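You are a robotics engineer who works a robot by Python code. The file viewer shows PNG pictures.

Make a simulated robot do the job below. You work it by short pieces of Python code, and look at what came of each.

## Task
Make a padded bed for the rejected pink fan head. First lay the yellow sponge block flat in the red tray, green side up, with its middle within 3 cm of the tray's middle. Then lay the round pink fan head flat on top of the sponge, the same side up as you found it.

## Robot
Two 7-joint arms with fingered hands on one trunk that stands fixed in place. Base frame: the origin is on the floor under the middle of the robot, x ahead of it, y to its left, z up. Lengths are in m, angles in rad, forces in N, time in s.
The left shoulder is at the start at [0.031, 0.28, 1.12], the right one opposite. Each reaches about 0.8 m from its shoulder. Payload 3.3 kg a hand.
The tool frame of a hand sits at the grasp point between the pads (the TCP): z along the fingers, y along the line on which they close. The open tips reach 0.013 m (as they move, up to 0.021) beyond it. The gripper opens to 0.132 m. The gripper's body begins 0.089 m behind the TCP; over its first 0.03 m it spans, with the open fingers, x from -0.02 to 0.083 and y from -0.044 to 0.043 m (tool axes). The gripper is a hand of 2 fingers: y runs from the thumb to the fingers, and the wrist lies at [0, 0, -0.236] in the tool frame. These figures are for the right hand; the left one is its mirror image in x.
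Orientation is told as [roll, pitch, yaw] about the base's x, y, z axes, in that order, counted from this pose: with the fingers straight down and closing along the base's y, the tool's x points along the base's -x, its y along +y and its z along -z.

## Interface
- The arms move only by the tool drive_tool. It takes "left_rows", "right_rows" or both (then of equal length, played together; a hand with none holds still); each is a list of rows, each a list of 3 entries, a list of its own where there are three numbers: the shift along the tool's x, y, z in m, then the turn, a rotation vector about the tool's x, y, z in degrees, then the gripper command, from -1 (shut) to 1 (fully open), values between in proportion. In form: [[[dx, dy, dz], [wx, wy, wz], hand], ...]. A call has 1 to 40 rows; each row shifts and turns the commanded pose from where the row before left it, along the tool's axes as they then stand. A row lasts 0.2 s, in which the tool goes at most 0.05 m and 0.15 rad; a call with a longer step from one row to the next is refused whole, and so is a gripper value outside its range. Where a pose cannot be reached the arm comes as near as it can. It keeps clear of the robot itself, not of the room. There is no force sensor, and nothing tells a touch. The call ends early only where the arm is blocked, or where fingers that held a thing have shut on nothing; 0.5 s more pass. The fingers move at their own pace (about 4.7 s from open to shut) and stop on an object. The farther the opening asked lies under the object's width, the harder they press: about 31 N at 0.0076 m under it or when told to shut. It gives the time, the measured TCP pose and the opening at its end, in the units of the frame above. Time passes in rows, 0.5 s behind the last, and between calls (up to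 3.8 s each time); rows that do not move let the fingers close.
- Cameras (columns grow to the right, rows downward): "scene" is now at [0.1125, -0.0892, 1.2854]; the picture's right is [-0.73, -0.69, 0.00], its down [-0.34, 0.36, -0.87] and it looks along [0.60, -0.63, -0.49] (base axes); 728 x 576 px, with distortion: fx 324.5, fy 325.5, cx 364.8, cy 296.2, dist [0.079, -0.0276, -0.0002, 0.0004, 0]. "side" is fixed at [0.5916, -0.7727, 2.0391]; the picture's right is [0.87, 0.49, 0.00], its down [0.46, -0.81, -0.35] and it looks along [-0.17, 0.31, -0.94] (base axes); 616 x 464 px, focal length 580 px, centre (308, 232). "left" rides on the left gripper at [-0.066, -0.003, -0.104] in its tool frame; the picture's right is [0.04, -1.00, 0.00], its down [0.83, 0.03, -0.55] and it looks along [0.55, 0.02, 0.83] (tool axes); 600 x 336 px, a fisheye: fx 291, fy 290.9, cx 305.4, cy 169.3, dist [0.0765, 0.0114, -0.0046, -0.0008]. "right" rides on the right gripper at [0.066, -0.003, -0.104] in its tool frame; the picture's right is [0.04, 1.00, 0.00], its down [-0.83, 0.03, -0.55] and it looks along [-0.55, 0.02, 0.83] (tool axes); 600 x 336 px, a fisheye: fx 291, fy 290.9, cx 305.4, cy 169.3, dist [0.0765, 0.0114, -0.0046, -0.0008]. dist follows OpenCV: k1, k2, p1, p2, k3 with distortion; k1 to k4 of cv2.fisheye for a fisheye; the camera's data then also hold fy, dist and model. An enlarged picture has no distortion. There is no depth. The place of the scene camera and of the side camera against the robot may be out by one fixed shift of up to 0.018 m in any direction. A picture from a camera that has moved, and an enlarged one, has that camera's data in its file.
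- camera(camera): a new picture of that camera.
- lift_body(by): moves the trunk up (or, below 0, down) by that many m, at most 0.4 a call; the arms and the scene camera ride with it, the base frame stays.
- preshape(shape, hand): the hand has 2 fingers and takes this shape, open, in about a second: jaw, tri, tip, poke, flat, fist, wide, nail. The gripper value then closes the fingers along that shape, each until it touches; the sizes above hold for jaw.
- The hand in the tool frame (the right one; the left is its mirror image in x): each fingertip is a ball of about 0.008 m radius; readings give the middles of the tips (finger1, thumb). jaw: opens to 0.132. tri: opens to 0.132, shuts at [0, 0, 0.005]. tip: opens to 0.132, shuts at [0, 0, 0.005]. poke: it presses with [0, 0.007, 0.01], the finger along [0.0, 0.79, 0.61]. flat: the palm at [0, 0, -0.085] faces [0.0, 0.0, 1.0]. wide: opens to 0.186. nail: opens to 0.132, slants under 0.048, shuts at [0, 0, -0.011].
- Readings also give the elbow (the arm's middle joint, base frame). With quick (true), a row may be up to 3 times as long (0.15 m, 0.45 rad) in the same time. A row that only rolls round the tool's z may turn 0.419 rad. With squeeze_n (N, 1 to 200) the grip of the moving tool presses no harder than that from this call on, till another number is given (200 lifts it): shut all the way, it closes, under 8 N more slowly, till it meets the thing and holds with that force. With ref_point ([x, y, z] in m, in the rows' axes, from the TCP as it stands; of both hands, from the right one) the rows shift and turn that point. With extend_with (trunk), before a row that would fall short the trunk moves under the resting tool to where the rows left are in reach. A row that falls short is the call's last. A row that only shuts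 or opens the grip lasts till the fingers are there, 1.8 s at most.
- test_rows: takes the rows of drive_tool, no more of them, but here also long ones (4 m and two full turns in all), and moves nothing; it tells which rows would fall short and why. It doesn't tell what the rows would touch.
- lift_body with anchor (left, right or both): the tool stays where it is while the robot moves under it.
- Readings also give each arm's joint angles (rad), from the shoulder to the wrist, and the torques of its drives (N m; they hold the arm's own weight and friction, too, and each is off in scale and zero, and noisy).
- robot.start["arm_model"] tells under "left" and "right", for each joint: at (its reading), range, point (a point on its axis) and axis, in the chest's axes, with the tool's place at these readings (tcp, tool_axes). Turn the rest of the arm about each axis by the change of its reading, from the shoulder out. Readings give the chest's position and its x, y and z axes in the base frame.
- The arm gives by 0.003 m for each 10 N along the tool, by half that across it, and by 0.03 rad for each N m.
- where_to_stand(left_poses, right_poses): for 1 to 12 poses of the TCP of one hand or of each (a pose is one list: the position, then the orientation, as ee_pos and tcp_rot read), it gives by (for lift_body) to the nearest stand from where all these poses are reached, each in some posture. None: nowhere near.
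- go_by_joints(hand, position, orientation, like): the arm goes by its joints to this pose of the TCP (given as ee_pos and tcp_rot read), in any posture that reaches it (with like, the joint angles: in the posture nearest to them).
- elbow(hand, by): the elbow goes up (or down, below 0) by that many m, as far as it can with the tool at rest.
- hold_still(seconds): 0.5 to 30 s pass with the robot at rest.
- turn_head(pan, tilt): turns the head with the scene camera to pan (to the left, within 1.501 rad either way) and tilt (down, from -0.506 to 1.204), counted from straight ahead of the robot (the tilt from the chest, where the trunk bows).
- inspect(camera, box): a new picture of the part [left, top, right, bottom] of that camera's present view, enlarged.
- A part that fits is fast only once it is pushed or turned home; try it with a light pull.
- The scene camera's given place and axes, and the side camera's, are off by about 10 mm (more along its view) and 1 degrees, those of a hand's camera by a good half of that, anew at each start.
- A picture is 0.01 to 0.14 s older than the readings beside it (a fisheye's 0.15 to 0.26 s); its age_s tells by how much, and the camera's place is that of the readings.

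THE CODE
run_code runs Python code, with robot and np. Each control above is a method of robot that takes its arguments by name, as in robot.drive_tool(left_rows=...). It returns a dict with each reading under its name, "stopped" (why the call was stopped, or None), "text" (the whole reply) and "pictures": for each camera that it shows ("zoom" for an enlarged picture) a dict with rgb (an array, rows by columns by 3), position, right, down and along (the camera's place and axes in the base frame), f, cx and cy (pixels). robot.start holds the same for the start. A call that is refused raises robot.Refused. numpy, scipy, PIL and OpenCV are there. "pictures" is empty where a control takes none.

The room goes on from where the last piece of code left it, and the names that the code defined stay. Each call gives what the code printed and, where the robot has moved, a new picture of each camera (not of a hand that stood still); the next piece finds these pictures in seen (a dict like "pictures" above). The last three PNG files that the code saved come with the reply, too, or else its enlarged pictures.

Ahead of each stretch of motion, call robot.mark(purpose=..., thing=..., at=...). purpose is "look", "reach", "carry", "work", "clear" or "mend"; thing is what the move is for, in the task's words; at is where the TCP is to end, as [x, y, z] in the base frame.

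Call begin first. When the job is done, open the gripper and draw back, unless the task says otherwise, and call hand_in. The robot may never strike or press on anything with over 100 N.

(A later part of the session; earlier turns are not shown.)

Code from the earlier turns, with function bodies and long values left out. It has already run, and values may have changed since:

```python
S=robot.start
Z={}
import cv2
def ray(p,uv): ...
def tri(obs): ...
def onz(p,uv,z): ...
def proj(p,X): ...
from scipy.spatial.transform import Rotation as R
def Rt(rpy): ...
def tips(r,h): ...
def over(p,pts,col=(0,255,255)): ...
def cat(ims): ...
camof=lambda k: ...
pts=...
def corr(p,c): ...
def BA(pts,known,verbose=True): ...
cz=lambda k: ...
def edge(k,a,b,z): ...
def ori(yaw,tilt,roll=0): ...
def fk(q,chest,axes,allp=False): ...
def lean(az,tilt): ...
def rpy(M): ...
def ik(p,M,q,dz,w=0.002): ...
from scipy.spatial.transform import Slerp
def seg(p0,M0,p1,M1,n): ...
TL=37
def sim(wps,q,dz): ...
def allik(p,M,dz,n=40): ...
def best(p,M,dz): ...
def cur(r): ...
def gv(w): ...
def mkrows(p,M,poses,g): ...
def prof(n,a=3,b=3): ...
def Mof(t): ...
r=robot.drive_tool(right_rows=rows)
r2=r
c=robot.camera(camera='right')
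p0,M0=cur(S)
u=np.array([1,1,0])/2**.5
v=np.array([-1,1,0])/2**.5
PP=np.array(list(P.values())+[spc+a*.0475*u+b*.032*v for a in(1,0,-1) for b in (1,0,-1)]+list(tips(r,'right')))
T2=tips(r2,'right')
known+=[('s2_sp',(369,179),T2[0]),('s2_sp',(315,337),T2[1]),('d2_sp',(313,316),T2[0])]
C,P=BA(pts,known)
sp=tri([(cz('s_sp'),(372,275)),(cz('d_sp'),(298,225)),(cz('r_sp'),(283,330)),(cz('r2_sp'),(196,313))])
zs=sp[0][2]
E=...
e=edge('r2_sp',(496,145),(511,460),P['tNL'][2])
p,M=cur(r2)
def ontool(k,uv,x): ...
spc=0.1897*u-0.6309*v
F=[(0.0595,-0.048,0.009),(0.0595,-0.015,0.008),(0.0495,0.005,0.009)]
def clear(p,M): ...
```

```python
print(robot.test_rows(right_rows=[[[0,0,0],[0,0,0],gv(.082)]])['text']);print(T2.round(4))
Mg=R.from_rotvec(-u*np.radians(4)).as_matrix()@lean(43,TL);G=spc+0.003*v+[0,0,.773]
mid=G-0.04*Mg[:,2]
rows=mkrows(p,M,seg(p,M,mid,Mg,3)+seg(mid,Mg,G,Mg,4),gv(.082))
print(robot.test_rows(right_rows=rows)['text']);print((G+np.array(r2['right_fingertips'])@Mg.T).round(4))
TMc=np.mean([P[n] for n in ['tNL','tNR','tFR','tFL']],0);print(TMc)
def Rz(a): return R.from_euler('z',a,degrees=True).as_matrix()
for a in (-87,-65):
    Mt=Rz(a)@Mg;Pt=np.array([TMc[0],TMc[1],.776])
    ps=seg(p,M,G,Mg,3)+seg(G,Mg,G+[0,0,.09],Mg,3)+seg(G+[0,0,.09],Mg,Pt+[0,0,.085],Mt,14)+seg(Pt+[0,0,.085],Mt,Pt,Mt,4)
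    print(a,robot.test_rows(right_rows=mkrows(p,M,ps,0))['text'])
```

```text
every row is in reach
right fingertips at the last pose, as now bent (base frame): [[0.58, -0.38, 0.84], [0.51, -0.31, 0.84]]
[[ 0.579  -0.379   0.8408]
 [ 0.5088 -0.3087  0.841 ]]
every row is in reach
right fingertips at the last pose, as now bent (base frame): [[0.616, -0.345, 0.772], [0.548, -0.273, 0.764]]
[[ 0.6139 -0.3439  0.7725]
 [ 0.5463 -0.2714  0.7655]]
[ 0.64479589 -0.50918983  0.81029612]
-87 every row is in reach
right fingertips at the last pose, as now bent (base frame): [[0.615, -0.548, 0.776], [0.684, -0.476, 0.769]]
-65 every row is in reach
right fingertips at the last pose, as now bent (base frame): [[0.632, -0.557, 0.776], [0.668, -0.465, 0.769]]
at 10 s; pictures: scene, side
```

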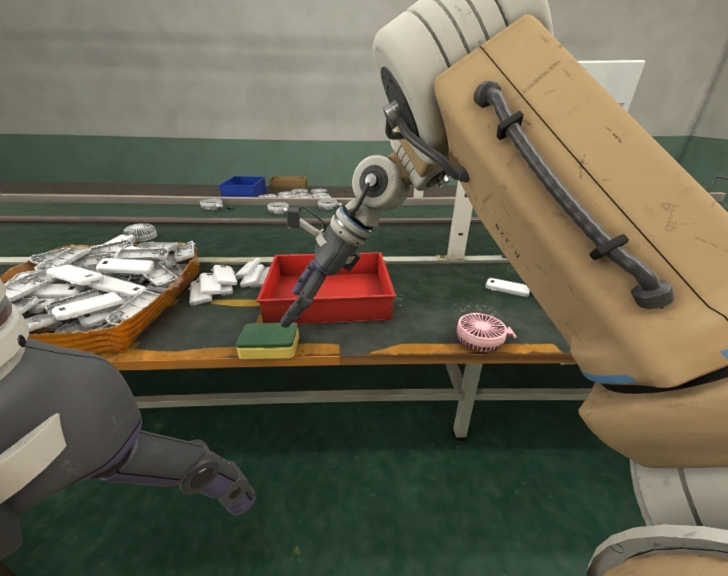

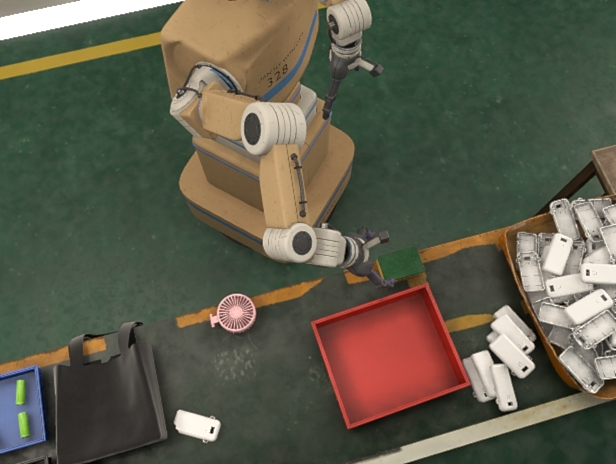

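```python
import re,json
def plan(r,poses,g,verbose=True):
    p,M=cur(r);rows=mkrows(p,M,poses,g)
    t=robot.test_rows(right_rows=rows)['text']
    if 'every row is in reach' not in t: raise RuntimeError(t)
    ft=np.array(json.loads(re.search(r'\(base frame\): (\[\[.*?\]\])',t).group(1)))
    ex=poses[-1][0]+np.array(r['right_fingertips'])@poses[-1][1].T
    e=(ft-ex).mean(0)
    if verbose:print('offset',e.round(4))
    assert np.linalg.norm(e)<0.01
    n=len(poses)
    return mkrows(p,M,[(a-e*min(1,2*(i+1)/n),b) for i,(a,b) in enumerate(poses)],g)
ps=seg(p,M,mid,Mg,3)+[(mid+(G-mid)*t,Mg) for t in prof(4,0,2)]
rows=plan(r2,ps,gv(.082))
robot.mark(purpose='reach',thing='yellow sponge block',at=G.tolist())
r=robot.drive_tool(right_rows=rows);r3=r
def show(r): print(r['stopped'],*[(k,r[k]) for k in r if k.startswith('right')],r.get('chest position'),sep='\n')
show(r);print(G,rpy(Mg),clear(*cur(r)))
robot.inspect(camera='scene',box=[215,270,335,370]);robot.inspect(camera='side',box=[340,220,460,310])
```

```text
offset [ 0.0019 -0.0014 -0.001 ]
None
('right_ee_pos', [0.578, -0.3101, 0.7729])
('right_tcp_rot', [0.09, 0.643, -2.331])
('right_gripper_width', 0.0806)
('right_shape', 'jaw')
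('right_fingertips', [[0.0, 0.0491, 0.0049], [-0.0001, -0.0502, 0.005]])
('right_joint angles', [2.264, -0.061, 2.323, 1.478, 1.196, 0.017, -2.1])
('right_joint torques', [15.55, -2.46, -3.96, -3.23, 0.34, -0.65, -0.07])
('right_elbow', [0.3097, -0.2851, 1.1061])
("right joints allow a turn about the tool's z of", [5.236, -1.047])
[0.0342, -0.0019, 0.9695]
[ 0.5781305  -0.30985419  0.773     ] [0.0874421837874495, 0.6463708044860792, -2.3384347476978578] 0.004827957698155031
at 11 s; pictures: scene, right, side, 069_zoom.png, 070_zoom.png
```

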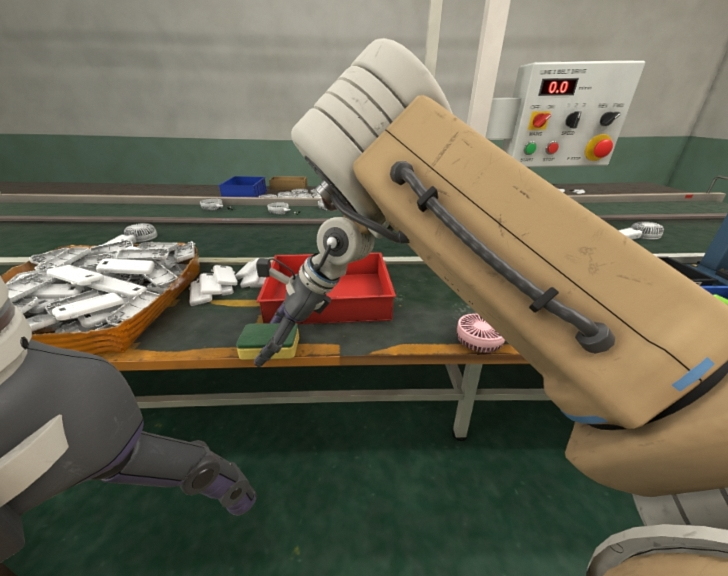

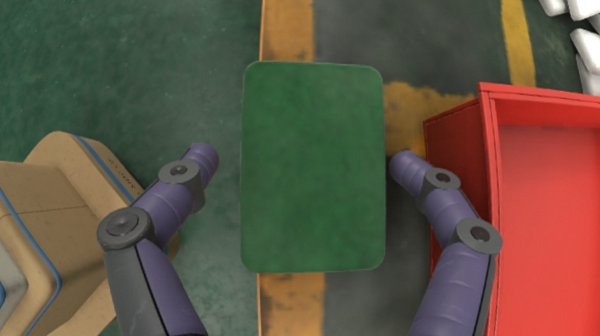

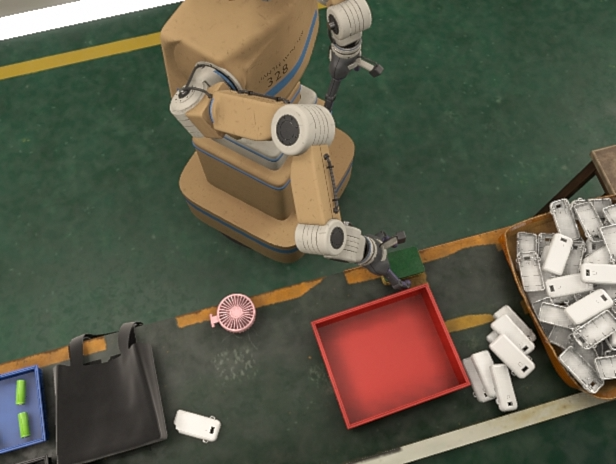

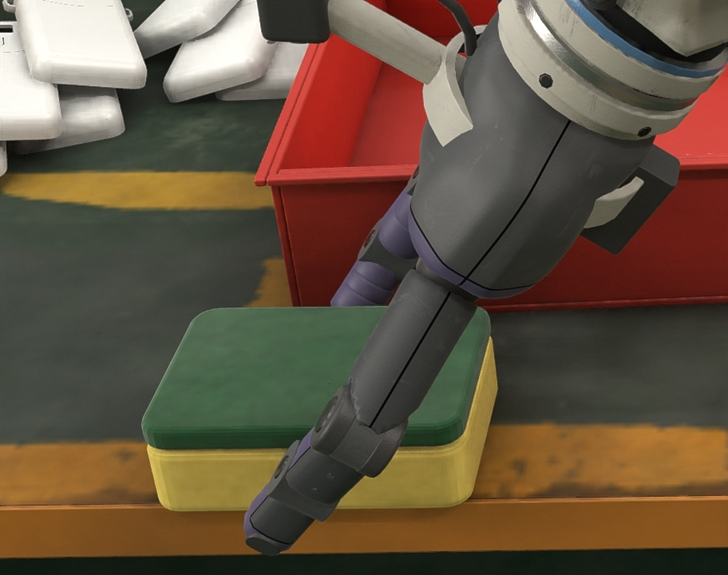

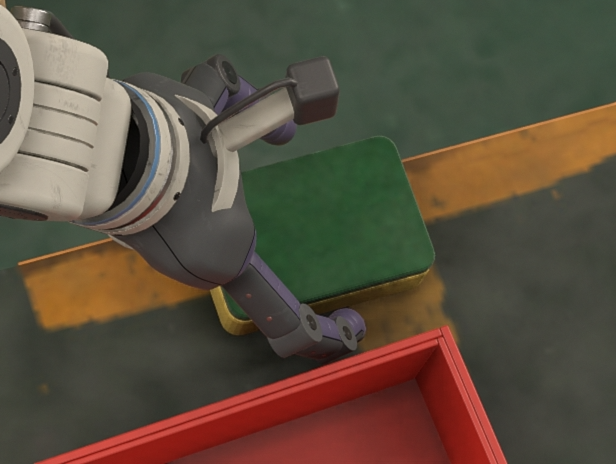

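```python
Z['r3']=seen['right']
Z['r3_sp']=robot.inspect(camera='right',box=[190,40,430,290])['pictures']['zoom']
r=robot.drive_tool(right_rows=[[[0,0,0],[0,0,0],-1]],squeeze_n=8);r4=r;show(r)
Z['r4_sp']=robot.inspect(camera='right',box=[190,40,430,290])['pictures']['zoom']
Z['s4_sp']=robot.inspect(camera='scene',box=[215,270,335,370])['pictures']['zoom']
```

```text
None
('right_ee_pos', [0.5778, -0.3101, 0.773])
('right_tcp_rot', [0.092, 0.643, -2.331])
('right_gripper_width', 0.0415)
('right_shape', 'jaw')
('right_fingertips', [[0.0002, 0.0276, 0.0039], [0.0002, -0.027, 0.0041]])
('right_joint angles', [2.265, -0.063, 2.323, 1.48, 1.196, 0.017, -2.1])
('right_joint torques', [15.53, -1.92, -3.27, -3.14, 0.43, -0.54, 0.0])
('right_elbow', [0.3085, -0.2837, 1.1059])
("right joints allow a turn about the tool's z of", [5.236, -1.047])
[0.0341, -0.0018, 0.9695]
at 14 s; pictures: scene, right, side, 072_zoom.png, 074_zoom.png, 075_zoom.png
```

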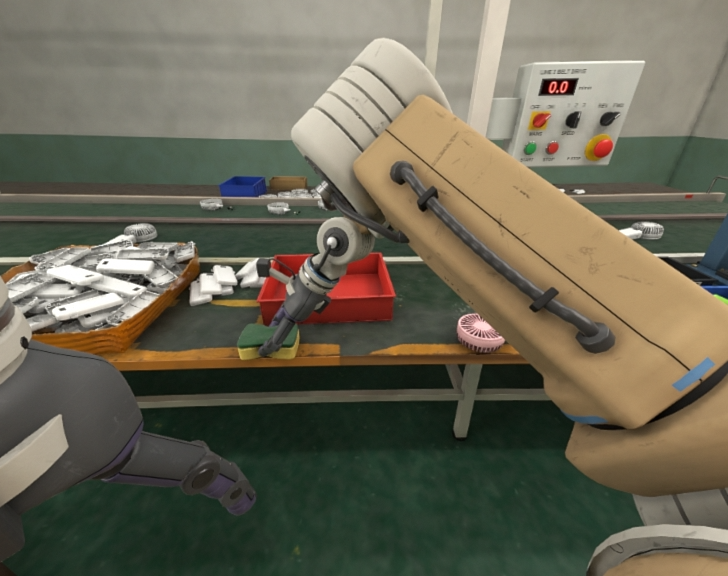

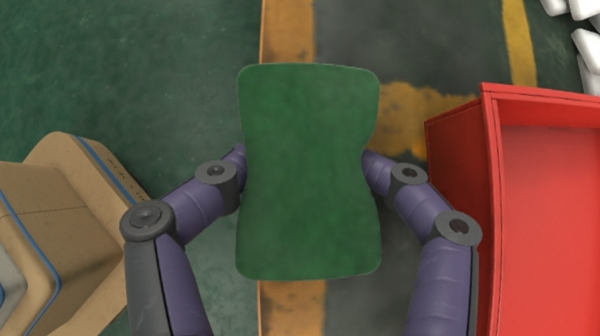

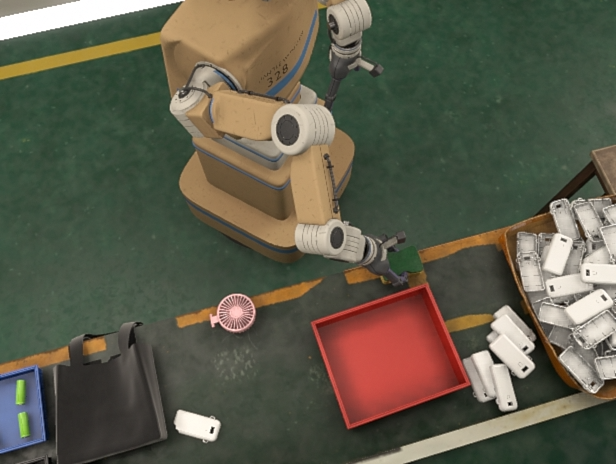

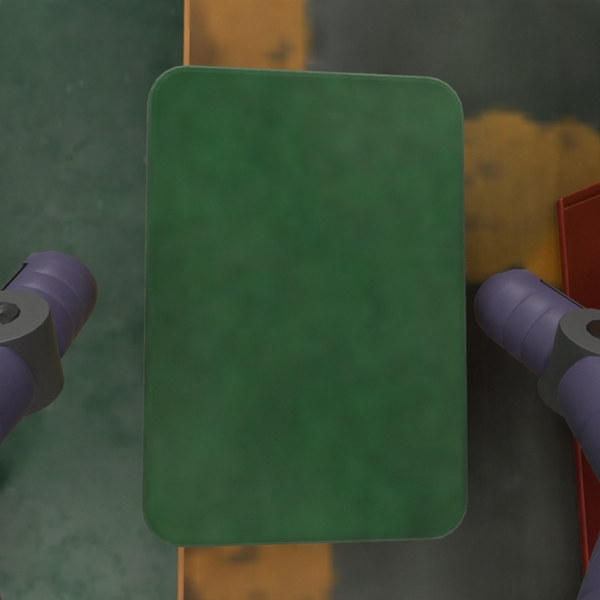

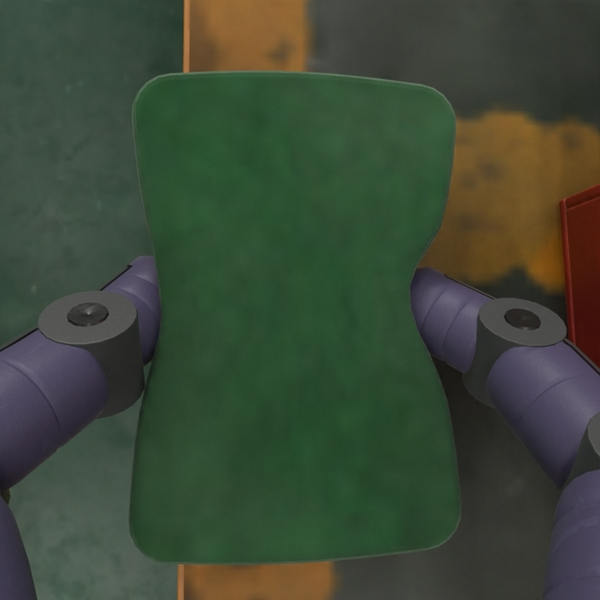

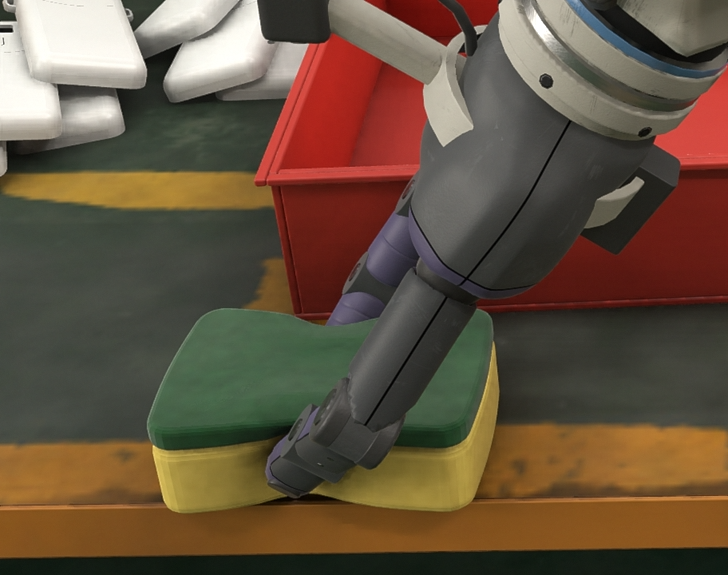

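```python
p,M=cur(r4)
def ontooly(k,uv,y):
    o,d=ray(cz(k),uv);o=M.T@(o-p);d=M.T@d;return o+d*(y-o[1])/d[1]
B=[ontooly('s4_sp',uv,y) for uv,y in [((618,253),-.012),((679,185),-.012),((535,285),-.01)]]
Mt=Rz(-87)@M
a=P['tNL']-P['tNR'];a[2]=0;tu=a/np.linalg.norm(a);tv=np.array([-tu[1],tu[0],0]);print(np.degrees(np.arctan2(a[1],a[0])))
Pt=np.array([TMc[0],TMc[1],.7755])
print('rim v',(P['tNL']-TMc)@tv)
for b in B:
    X=Pt+Mt@b;print(b.round(3),'v',((X-TMc)@tv).round(3),'z',X[2].round(3))
```

```text
47.94866236034049
rim v 0.11354748547059101
[-0.038 -0.012 -0.109] v 0.095 z 0.839
[-0.038 -0.012 -0.139] v 0.114 z 0.863
[-0.026 -0.01  -0.084] v 0.07 z 0.826
at 14 s; pictures: none, as the robot has not moved
```

```python
from scipy.interpolate import PchipInterpolator
def ss(t): t=np.clip(t,0,1);return t*t*(3-2*t)
p,M=cur(r4)
over_t=Pt+[0,0,.04]
ps=[(p+[0,0,h]+v*dv,M) for h,dv in [(.008,.001),(.026,.003),(.05,.004),(.072,.003)]]
n=15
for t in prof(n,2,3):
    xy=p+(Pt-p)*t
    z=np.interp(t,[0,.03,.1,.5,.8,.93,1],[.845,.858,.866,.866,.85,.832,over_t[2]])
    ps.append((np.array([xy[0],xy[1],z]),Rz(-87*t)@M))
rows=plan(r4,ps,-1)
robot.mark(purpose='carry',thing='yellow sponge block',at=Pt.tolist())
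r=robot.drive_tool(right_rows=rows);r5=r;show(r);print(over_t,rpy(Mt))
Z['s5']=robot.inspect(camera='scene',box=[250,220,400,340])['pictures']['zoom']
Z['d5']=robot.inspect(camera='side',box=[295,270,495,440])['pictures']['zoom']
```

```text
offset [-0.0008  0.0008  0.0005]
None
('right_ee_pos', [0.6437, -0.5094, 0.8151])
('right_tcp_rot', [0.085, 0.647, 2.428])
('right_gripper_width', 0.0365)
('right_shape', 'jaw')
('right_fingertips', [[0.0, 0.0249, 0.0037], [0.0008, -0.0246, 0.0037]])
('right_joint angles', [2.138, -0.096, 2.217, 1.002, 0.517, 0.511, -0.567])
('right_joint torques', [17.06, -2.04, -5.16, -3.51, -0.86, -0.41, -0.1])
('right_elbow', [0.3234, -0.2765, 1.0728])
("right joints allow a turn about the tool's z of", [3.84, -3.665])
[0.0338, -0.0015, 0.9692]
[ 0.64479589 -0.50918983  0.8155    ] [0.09200000000000008, 0.6430000000000002, 2.43374885794452]
at 19 s; pictures: scene, right, side, 079_zoom.png, 080_zoom.png
```

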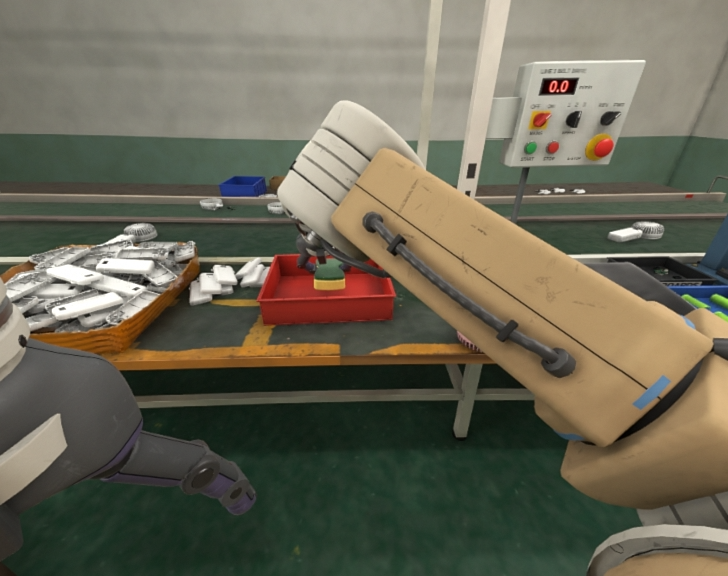

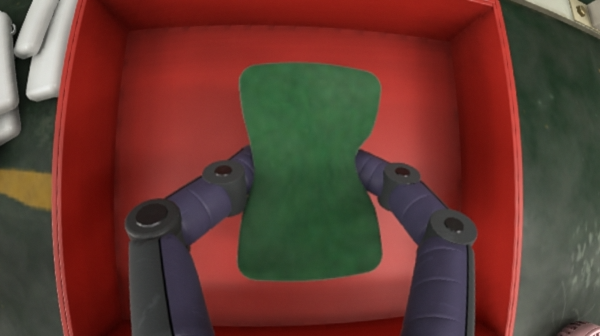

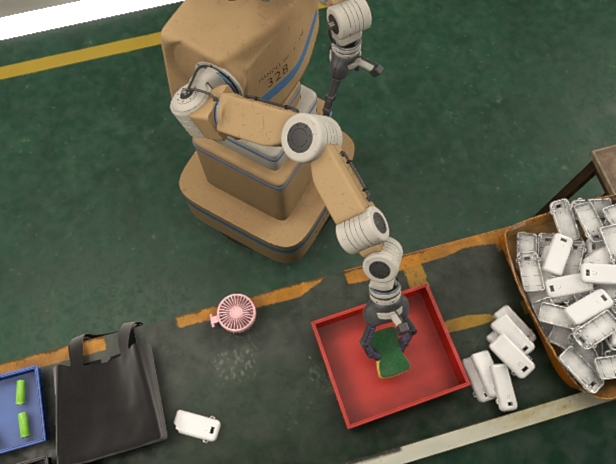

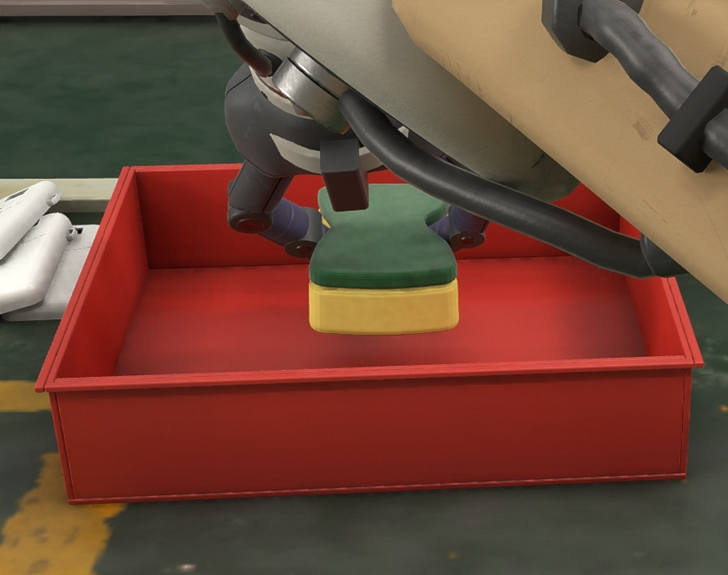

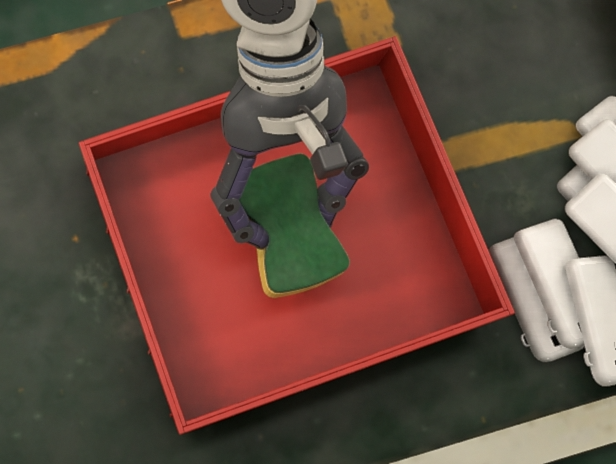

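```python
p,M=cur(r5)
ps=[(p+(Pt-p)*t,M) for t in prof(5,1,3)]
rows=plan(r5,ps,-1)
r=robot.drive_tool(right_rows=rows);show(r)
Z['s6']=robot.inspect(camera='scene',box=[250,220,400,340])['pictures']['zoom']
assert r['stopped'] is None and np.linalg.norm(cur(r)[0]-Pt)<0.004
robot.mark(purpose='clear',thing='yellow sponge block',at=Pt.tolist())
r=robot.drive_tool(right_rows=[[[0,0,0],[0,0,0],gv(.088)]]);r6=r;show(r)
Z['d6']=robot.inspect(camera='side',box=[295,270,495,440])['pictures']['zoom']
```

```text
offset [ 0.0006 -0.0003 -0.0003]
None
('right_ee_pos', [0.6449, -0.5088, 0.7751])
('right_tcp_rot', [0.086, 0.648, 2.429])
('right_gripper_width', 0.0365)
('right_shape', 'jaw')
('right_fingertips', [[0.0, 0.0249, 0.0037], [0.0008, -0.0246, 0.0037]])
('right_joint angles', [2.058, -0.106, 2.217, 1.019, 0.483, 0.435, -0.545])
('right_joint torques', [16.59, -1.0, -5.11, -3.15, -0.72, -0.32, -0.03])
('right_elbow', [0.3294, -0.2707, 1.0527])
("right joints allow a turn about the tool's z of", [3.84, -6.283])
[0.0337, -0.0014, 0.9692]
None
('right_ee_pos', [0.6447, -0.509, 0.7749])
('right_tcp_rot', [0.086, 0.648, 2.429])
('right_gripper_width', 0.0894)
('right_shape', 'jaw')
('right_fingertips', [[-0.0001, 0.0529, 0.0055], [-0.0001, -0.0525, 0.0056]])
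('right_joint angles', [2.058, -0.106, 2.217, 1.019, 0.483, 0.435, -0.545])
('right_joint torques', [17.58, -1.71, -5.01, -3.57, -0.76, -0.39, -0.03])
('right_elbow', [0.3294, -0.2707, 1.0527])
("right joints allow a turn about the tool's z of", [3.84, -6.283])
[0.0338, -0.0014, 0.9692]
at 21 s; pictures: scene, right, side, 084_zoom.png, 086_zoom.png
```

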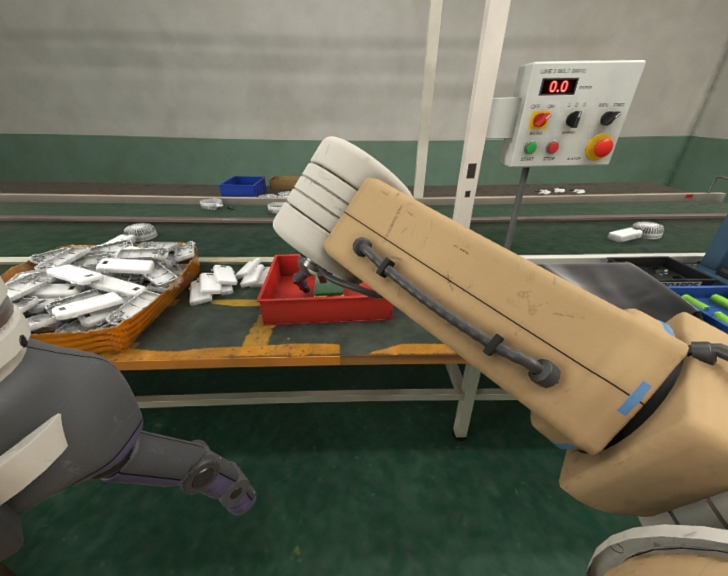

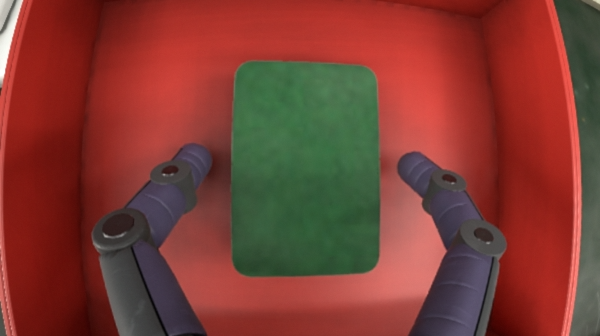

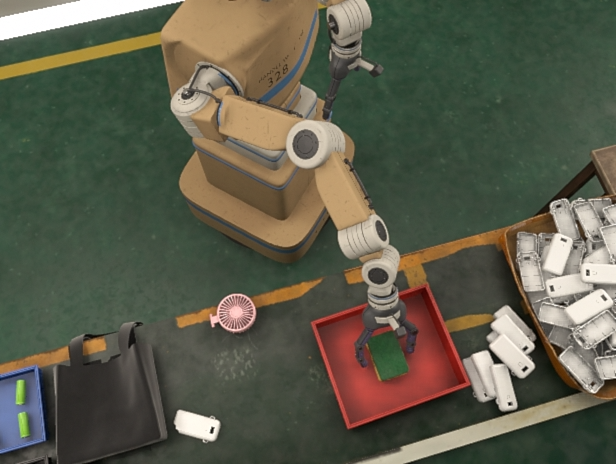

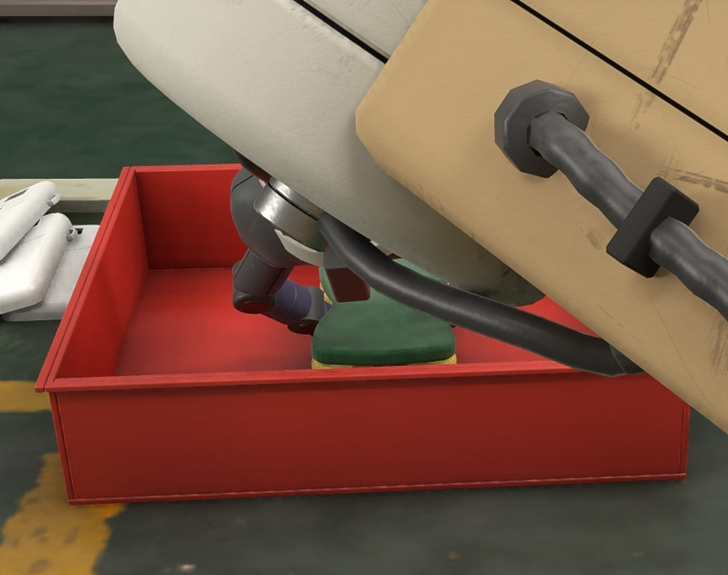

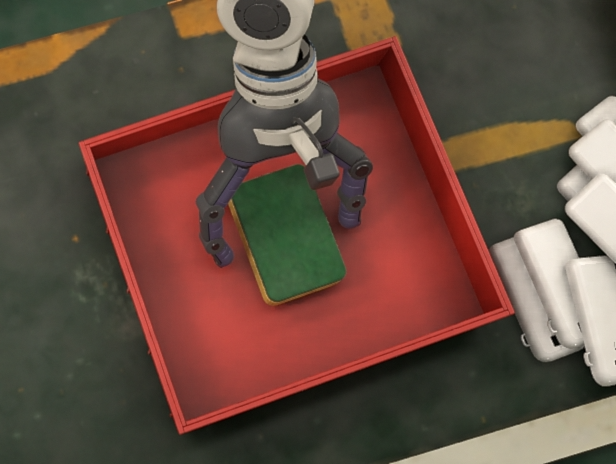

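```python
def green_rect(pic,z,near):
    im=pic['rgb'].astype(int);m=((im[...,1]>im[...,0]+12)&(im[...,1]>im[...,2]+8)).astype(np.uint8)
    m=cv2.morphologyEx(m,cv2.MORPH_OPEN,np.ones((3,3),np.uint8))
    n,lab=cv2.connectedComponents(m);uv=proj(pic,near)[0].astype(int);l=lab[uv[1],uv[0]];assert l>0
    c=max(cv2.findContours((lab==l).astype(np.uint8),cv2.RETR_EXTERNAL,cv2.CHAIN_APPROX_NONE)[0],key=len)[:,0]
    X=np.array([onz(pic,q,z)[:2] for q in c[::2]])
    return cv2.minAreaRect((X*1000).astype(np.float32))
Z['r6_sp']=robot.inspect(camera='right',box=[190,40,430,290])['pictures']['zoom']
print('before',green_rect(cz('r3_sp'),.783,spc+[0,0,.783]),green_rect(cz('r2_sp'),.783,spc+[0,0,.783]))
for k in ['r6_sp','d6']: print(k,green_rect(cz(k),.7855,np.array([TMc[0],TMc[1],.785])))
print(TMc)
p,M=cur(r6)
FC=np.array([P['hub'][0],P['hub'][1],0.775])
def tofan(az):
    Mf=lean(az,TL);Gf=FC-0.005*Mf[:,2];pf=Gf-0.07*Mf[:,2]
    h=-M[:,2].copy();h[2]=0;h/=np.linalg.norm(h)
    ps=[(p+[0,0,a]+h*b,M) for a,b in [(.01,.003),(.032,.011),(.057,.022)]]
    p1=ps[-1][0];sl=Slerp([0,1],R.from_matrix([M,Mf]))
    for t in prof(15,2,3):
        xy=p1+(pf-p1)*t;z=np.interp(t,[0,.03,.1,.55,.85,1],[p1[2],.852,.865,.865,.85,pf[2]])
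        ps.append((np.array([xy[0],xy[1],z]),sl(min(t,1)).as_matrix()))
    return ps,Gf,Mf
for az in (0,10,20):
    ps,Gf,Mf=tofan(az)
    Mp=lean(-15,TL);Pp=np.array([TMc[0],TMc[1],.812])
    full=ps+seg(ps[-1][0],Mf,Gf,Mf,3)+seg(Gf,Mf,Gf+[0,0,.085],Mf,3)+seg(Gf+[0,0,.085],Mf,Pp+[0,0,.04],Mp,10)+seg(Pp+[0,0,.04],Mp,Pp,Mp,2)
    print(az,robot.test_rows(right_rows=mkrows(p,M,full,gv(.108)))['text'])
```

```text
before ((573.257568359375, -301.35675048828125), (114.04430389404297, 89.612060546875), 46.291831970214844) ((578.2664184570312, -302.63671875), (152.80397033691406, 82.58257293701172), 47.42015838623047)
r6_sp ((646.201171875, -510.97918701171875), (63.25539016723633, 92.82193756103516), 47.941410064697266)
d6 ((643.8994140625, -509.1337585449219), (63.53303909301758, 92.79104614257812), 47.81452178955078)
[ 0.64479589 -0.50918983  0.81029612]
0 every row is in reach
right fingertips at the last pose, as now bent (base frame): [[0.635, -0.562, 0.809], [0.662, -0.459, 0.809]]
10 every row is in reach
right fingertips at the last pose, as now bent (base frame): [[0.635, -0.561, 0.809], [0.662, -0.459, 0.809]]
20 every row is in reach
right fingertips at the last pose, as now bent (base frame): [[0.635, -0.562, 0.809], [0.662, -0.459, 0.809]]
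at 21 s; pictures: scene, side, 088_zoom.png
```

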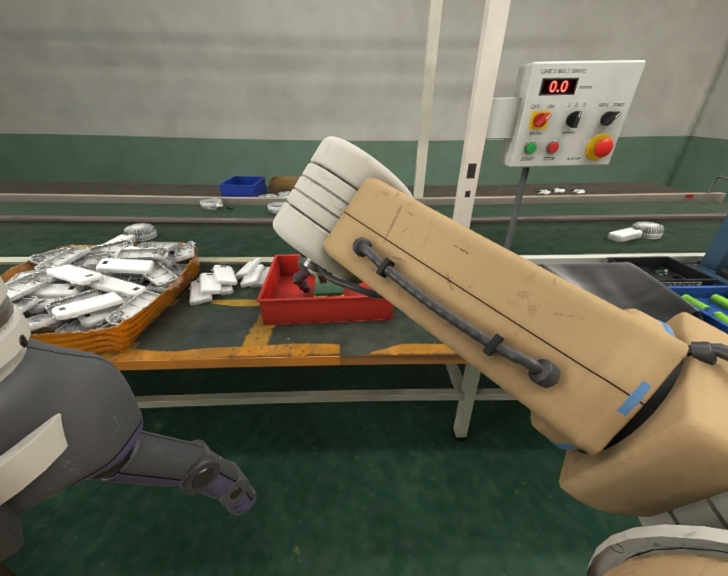

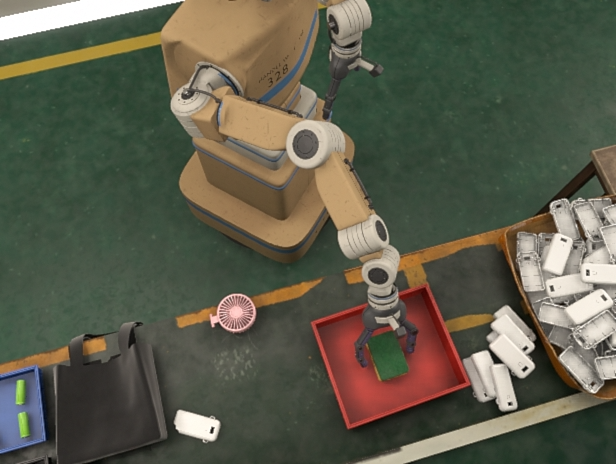

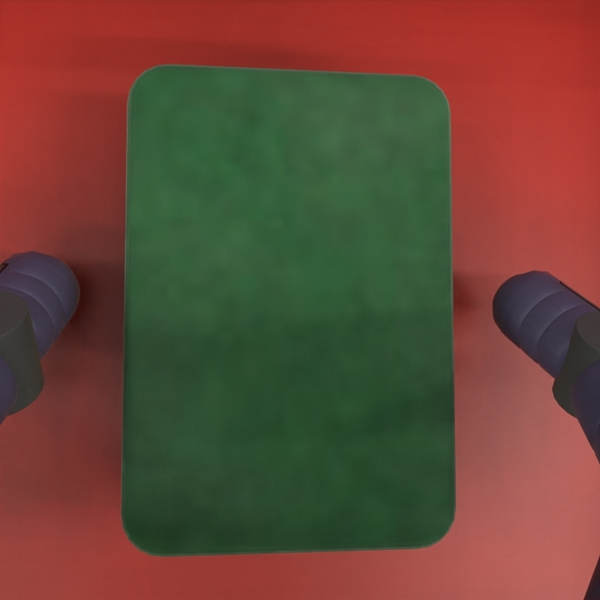

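```python
def dims(k,L,z,U=u,V=v):
    E=[edge(k,a,b,z) for a,b in L];a=[((e[0]+e[1])/2)@V for e in E[:2]];b=[((e[0]+e[1])/2)@U for e in E[2:]]
    return np.round([abs(a[0]-a[1]),abs(b[0]-b[1]),np.mean(a),np.mean(b)],4)
for z in (.778,.781,.784):
    print(z,dims('r2_sp',[((75,160),(62,465)),((326,170),(319,470)),((105,128),(298,136)),((95,496),(285,501))],z),
      dims('r3_sp',[((148,110),(143,505)),((463,115),(467,505)),((190,66),(425,76)),((185,546),(430,539))],z))
for z in (.784,.787,.79):print(z,dims('r6_sp',[((127,110),(121,510)),((451,115),(456,505)),((170,65),(415,75)),((165,555),(420,547))],z,-tv,tu))
ps,Gf,Mf=tofan(10)
g=[gv(.088)]*2+[gv(.108)]*(len(ps)-2)
rows=plan(r6,ps,g)
robot.mark(purpose='reach',thing='round pink fan head',at=Gf.tolist())
r=robot.drive_tool(right_rows=rows);r7=r;show(r);print(ps[-1][0],rpy(Mf))
Z['r7']=robot.inspect(camera='right',box=[190,20,430,250])['pictures']['zoom']
Z['s7']=robot.inspect(camera='scene',box=[250,220,400,340])['pictures']['zoom']
Z['d7']=robot.inspect(camera='side',box=[160,250,300,370])['pictures']['zoom']
print(proj(cz('r7'),P['hub']))
```

```text
0.778 [ 0.0657  0.0961 -0.6311  0.1916] [ 0.065   0.0953 -0.632   0.1906]
0.781 [ 0.0647  0.0946 -0.631   0.1907] [ 0.0635  0.0931 -0.6316  0.1904]
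0.784 [ 0.0637  0.0932 -0.6309  0.1898] [ 0.0619  0.0908 -0.6312  0.1902]
0.784 [0.0647 0.0941 0.0531 0.8222]
0.787 [0.0631 0.0918 0.0534 0.822 ]
0.79 [0.0615 0.0895 0.0537 0.8218]
offset [0.0003 0.0002 0.0021]
None
('right_ee_pos', [0.2707, -0.5971, 0.834])
('right_tcp_rot', [0.001, 0.645, -2.968])
('right_gripper_width', 0.1071)
('right_shape', 'jaw')
('right_fingertips', [[0.0, 0.0621, 0.0047], [-0.0004, -0.0622, 0.005]])
('right_joint angles', [2.845, 0.539, 1.477, 1.906, 1.333, 0.415, -2.635])
('right_joint torques', [4.39, -10.23, -2.63, -2.92, 0.94, -0.35, -0.05])
('right_elbow', [0.1479, -0.4549, 1.1805])
("right joints allow a turn about the tool's z of", [5.585, -0.349])
[0.0334, -0.0033, 0.9698]
[ 0.27142304 -0.59652032  0.83489766] [0.0, 0.6457718232379022, -2.96705972839036]
[[282.85782742 245.32291117]]
at 25 s; pictures: scene, right, side, 095_zoom.png, 096_zoom.png, 097_zoom.png
```

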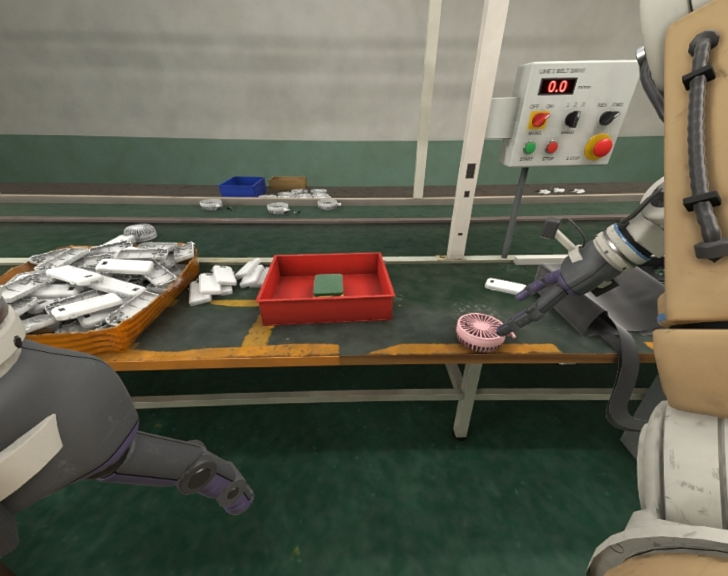

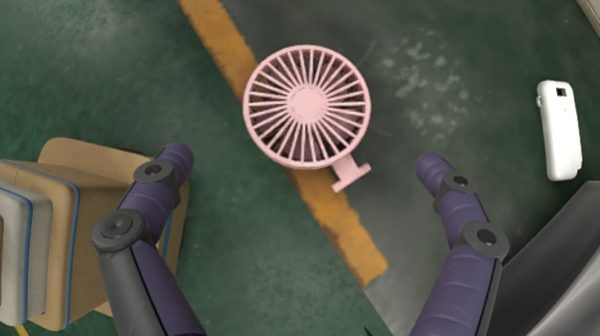

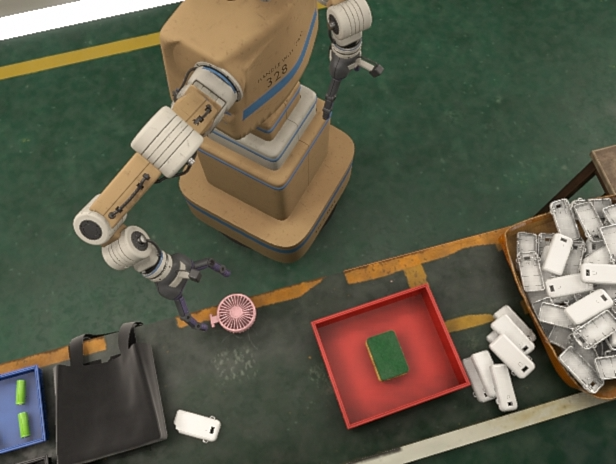

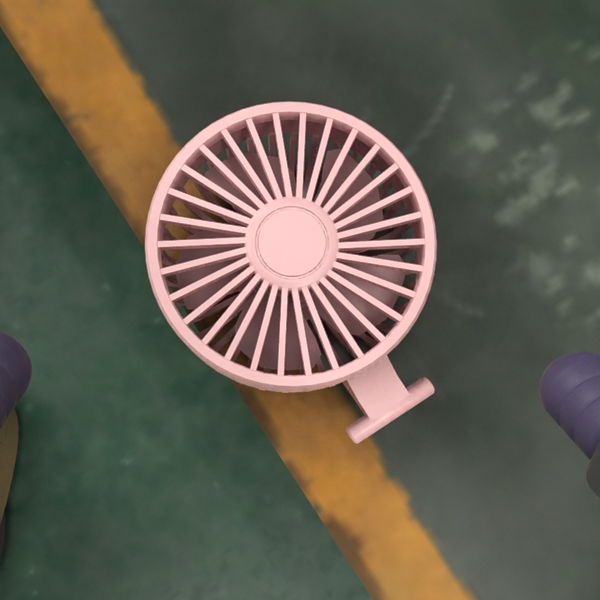

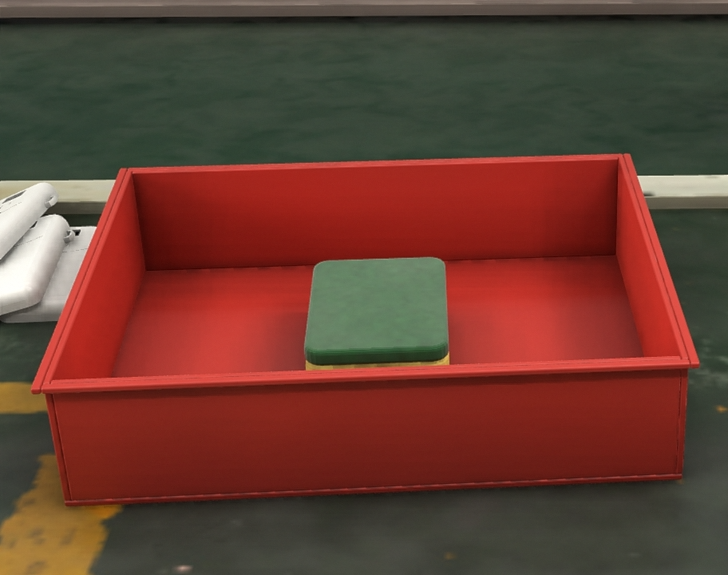

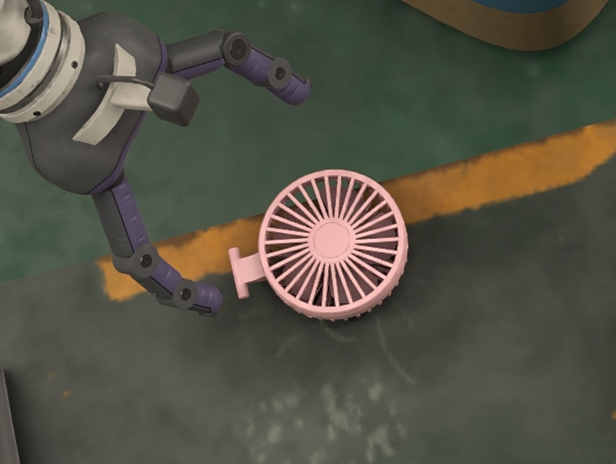

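```python
Z['s7f']=robot.inspect(camera='scene',box=[445,280,555,365])['pictures']['zoom']
pts['hub'].append(('r7',(293,242)))
pts['pinA']=[('s_fan',(560,333)),('d_fan',(163,228)),('r7',(352,436))]
pts['pinB']=[('s_fan',(521,254)),('d_fan',(181,311)),('r7',(430,385))]
T7=tips(r7,'right')
known+=[('d7',(208,300),T7[0]),('d7',(297,91),T7[1])]
C,P=BA(pts,known)
ring=np.array([onz(cz('r7'),uv,P['hub'][2]-.002) for uv in [(146,243),(437,243),(292,101),(292,386)]]);print(ring.round(4),ring.mean(0))
print(onz(cz('r7'),(293,242),P['hub'][2]))
c=P['hub'].copy();d=cz('s7f')['position']-c;d[2]=0;d/=np.linalg.norm(d)
PP=[np.array([*(c+d*.0418)[:2],z]) for z in (.75,.76,.77,.78,.79)]+list(T7)+[c]
over(cz('s7f'),np.array(PP)).save('a.png')
```

```text
cost 23.164318877736285 max 1.8685252962767611
scene [ 0.0028  0.0103 -0.0011 -0.0025 -0.0006 -0.0045]
side [ 0.0086 -0.0009  0.0096  0.0052 -0.0011  0.0002]
right [-0.0005 -0.0041 -0.0093 -0.0078  0.0041 -0.0035]
tNL [ 0.6496 -0.3336  0.81  ] [0.0006 0.0005 0.001 ]
tNR [ 0.4715 -0.5333  0.8104] [0.0007 0.0007 0.0011]
tFR [ 0.642  -0.6842  0.8107] [0.0011 0.001  0.0011]
tFL [ 0.819  -0.4851  0.8106] [0.0013 0.0009 0.0012]
tbNR [ 0.4766 -0.5318  0.7537] [0.001  0.0009 0.0015]
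tbNL [ 0.6487 -0.3397  0.7535] [0.0007 0.0005 0.0012]
tiFL [ 0.811  -0.4876  0.7542] [0.0031 0.0014 0.0023]
hub [ 0.3167 -0.5904  0.7873] [0.0004 0.0004 0.0011]
dot [ 0.501  -0.5907  0.7526] [0.0009 0.0009 0.0014]
dot2 [ 0.5086 -0.4258  0.7531] [0.0011 0.0008 0.0015]
pinA [ 0.2671 -0.62    0.7715] [0.0005 0.0006 0.0015]
pinB [ 0.2874 -0.6402  0.771 ] [0.0006 0.0006 0.0016]
[[ 0.3082 -0.5502  0.7853]
 [ 0.3261 -0.6308  0.7853]
 [ 0.3575 -0.5817  0.7853]
 [ 0.2774 -0.5988  0.7853]] [ 0.31728793 -0.59037553  0.78529017]
[ 0.31687795 -0.59059745  0.78729017]
at 25 s; pictures: a.png
```

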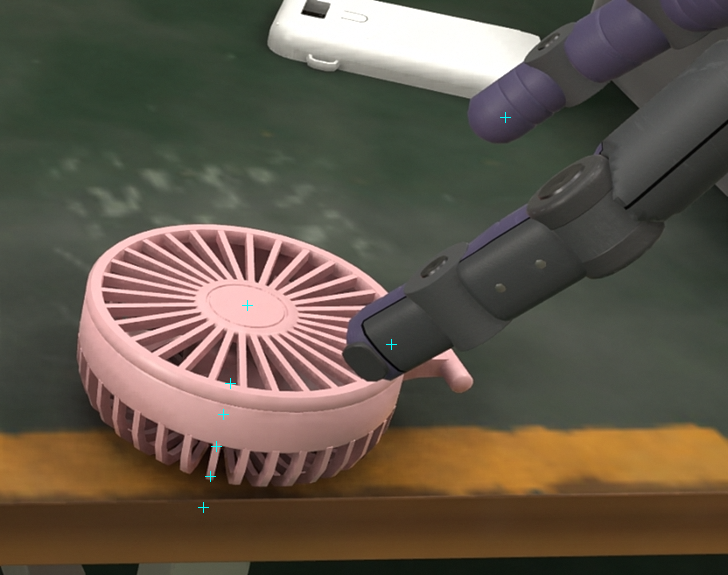

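```python
p,M=cur(r7)
hf=np.array([np.cos(np.radians(10)),np.sin(np.radians(10)),0])
FC=np.array([0.3170,-0.5905,0.7765])
Gf=FC-0.005*Mf[:,2]-0.0005*hf
ps=[(p+(Gf-p)*t,Mf) for t in prof(6,1,3)]
rows=plan(r7,ps,gv(.108))
robot.mark(purpose='reach',thing='round pink fan head',at=Gf.tolist())
r=robot.drive_tool(right_rows=rows);r8=r;show(r);print(Gf,tips(r,'right').mean(0))
Z['r8']=robot.inspect(camera='right',box=[150,20,470,320])['pictures']['zoom']
Z['s8']=robot.inspect(camera='scene',box=[435,285,545,370])['pictures']['zoom']
print(proj(cz('r8'),P['hub']))
```

```text
offset [0.0007 0.0006 0.0005]
None
('right_ee_pos', [0.314, -0.5918, 0.7811])
('right_tcp_rot', [0.001, 0.645, -2.97])
('right_gripper_width', 0.1071)
('right_shape', 'jaw')
('right_fingertips', [[0.0, 0.0621, 0.0047], [-0.0004, -0.0622, 0.005]])
('right_joint angles', [2.691, 0.592, 1.693, 1.904, 1.246, 0.244, -2.639])
('right_joint torques', [6.59, -9.97, -2.95, -2.57, 0.87, -0.42, 0.01])
('right_elbow', [0.1786, -0.4675, 1.1515])
("right joints allow a turn about the tool's z of", [5.585, -0.349])
[0.0336, -0.0034, 0.9698]
[ 0.31354424 -0.59110934  0.78049318] [ 0.31670784 -0.59128492  0.77710409]
[[287.9358169  285.96328411]]
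at 27 s; pictures: scene, right, side, 102_zoom.png, 103_zoom.png
```

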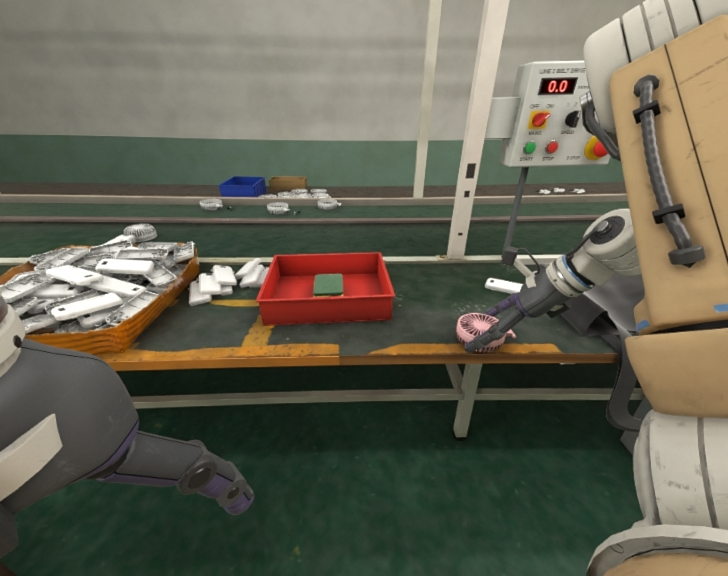

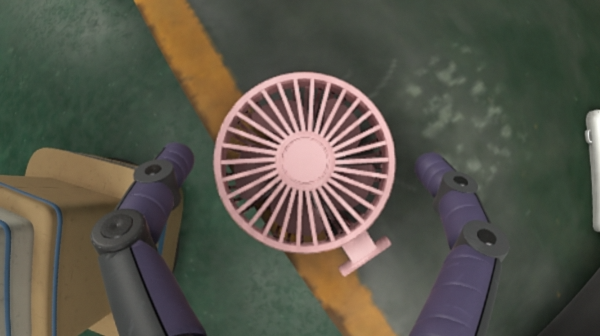

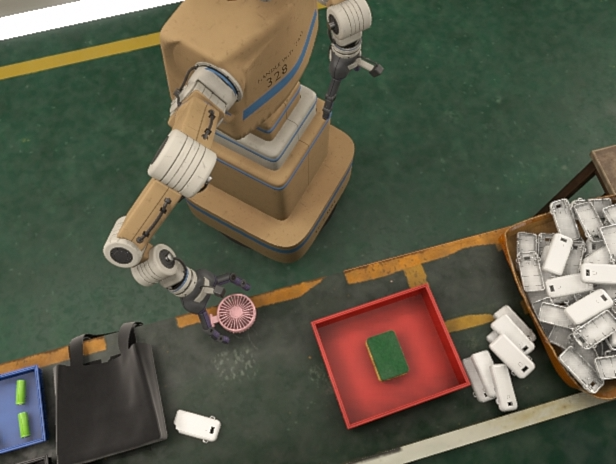

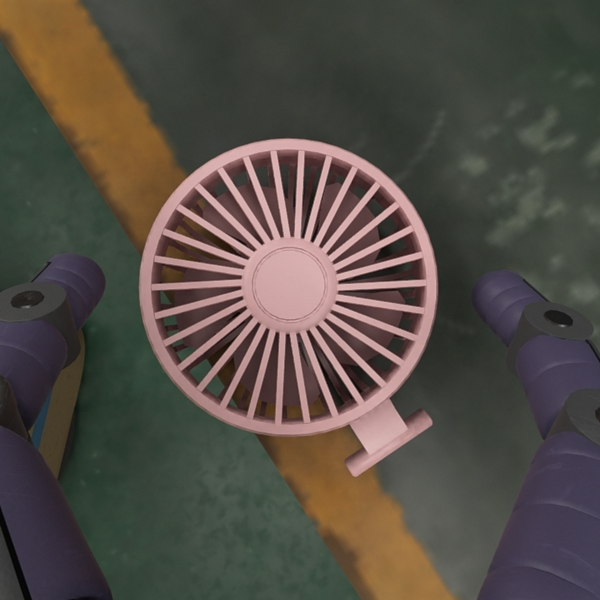

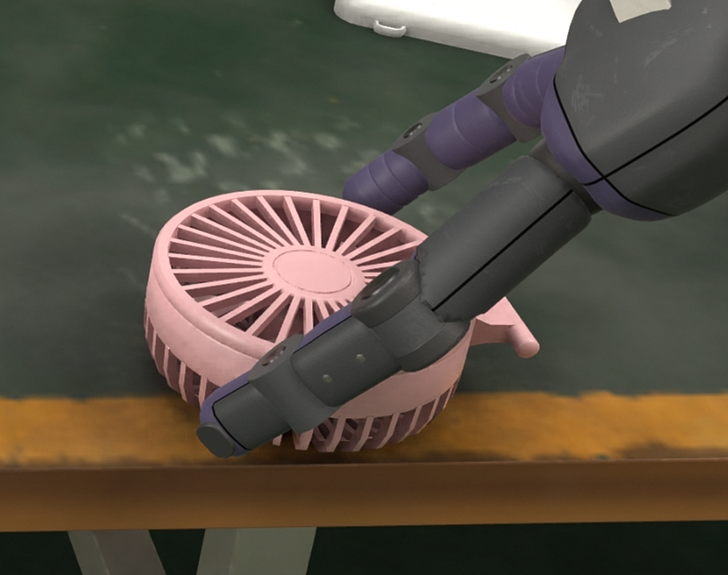

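```python
r=robot.drive_tool(right_rows=[[[0,0,0],[0,0,0],-1]],squeeze_n=12);r9=r;show(r)
Z['r9']=robot.inspect(camera='right',box=[150,20,470,320])['pictures']['zoom']
Z['s9']=robot.inspect(camera='scene',box=[435,285,545,370])['pictures']['zoom']
```

```text
None
('right_ee_pos', [0.3138, -0.5918, 0.7813])
('right_tcp_rot', [0.001, 0.645, -2.969])
('right_gripper_width', 0.0754)
('right_shape', 'jaw')
('right_fingertips', [[-0.0003, 0.044, 0.0046], [-0.0005, -0.0486, 0.0045]])
('right_joint angles', [2.691, 0.592, 1.693, 1.904, 1.246, 0.246, -2.639])
('right_joint torques', [6.2, -9.16, -2.78, -2.78, 0.86, -0.46, -0.08])
('right_elbow', [0.1786, -0.4675, 1.1515])
("right joints allow a turn about the tool's z of", [5.585, -0.349])
[0.0336, -0.0034, 0.9698]
at 29 s; pictures: scene, right, side, 106_zoom.png, 107_zoom.png
```

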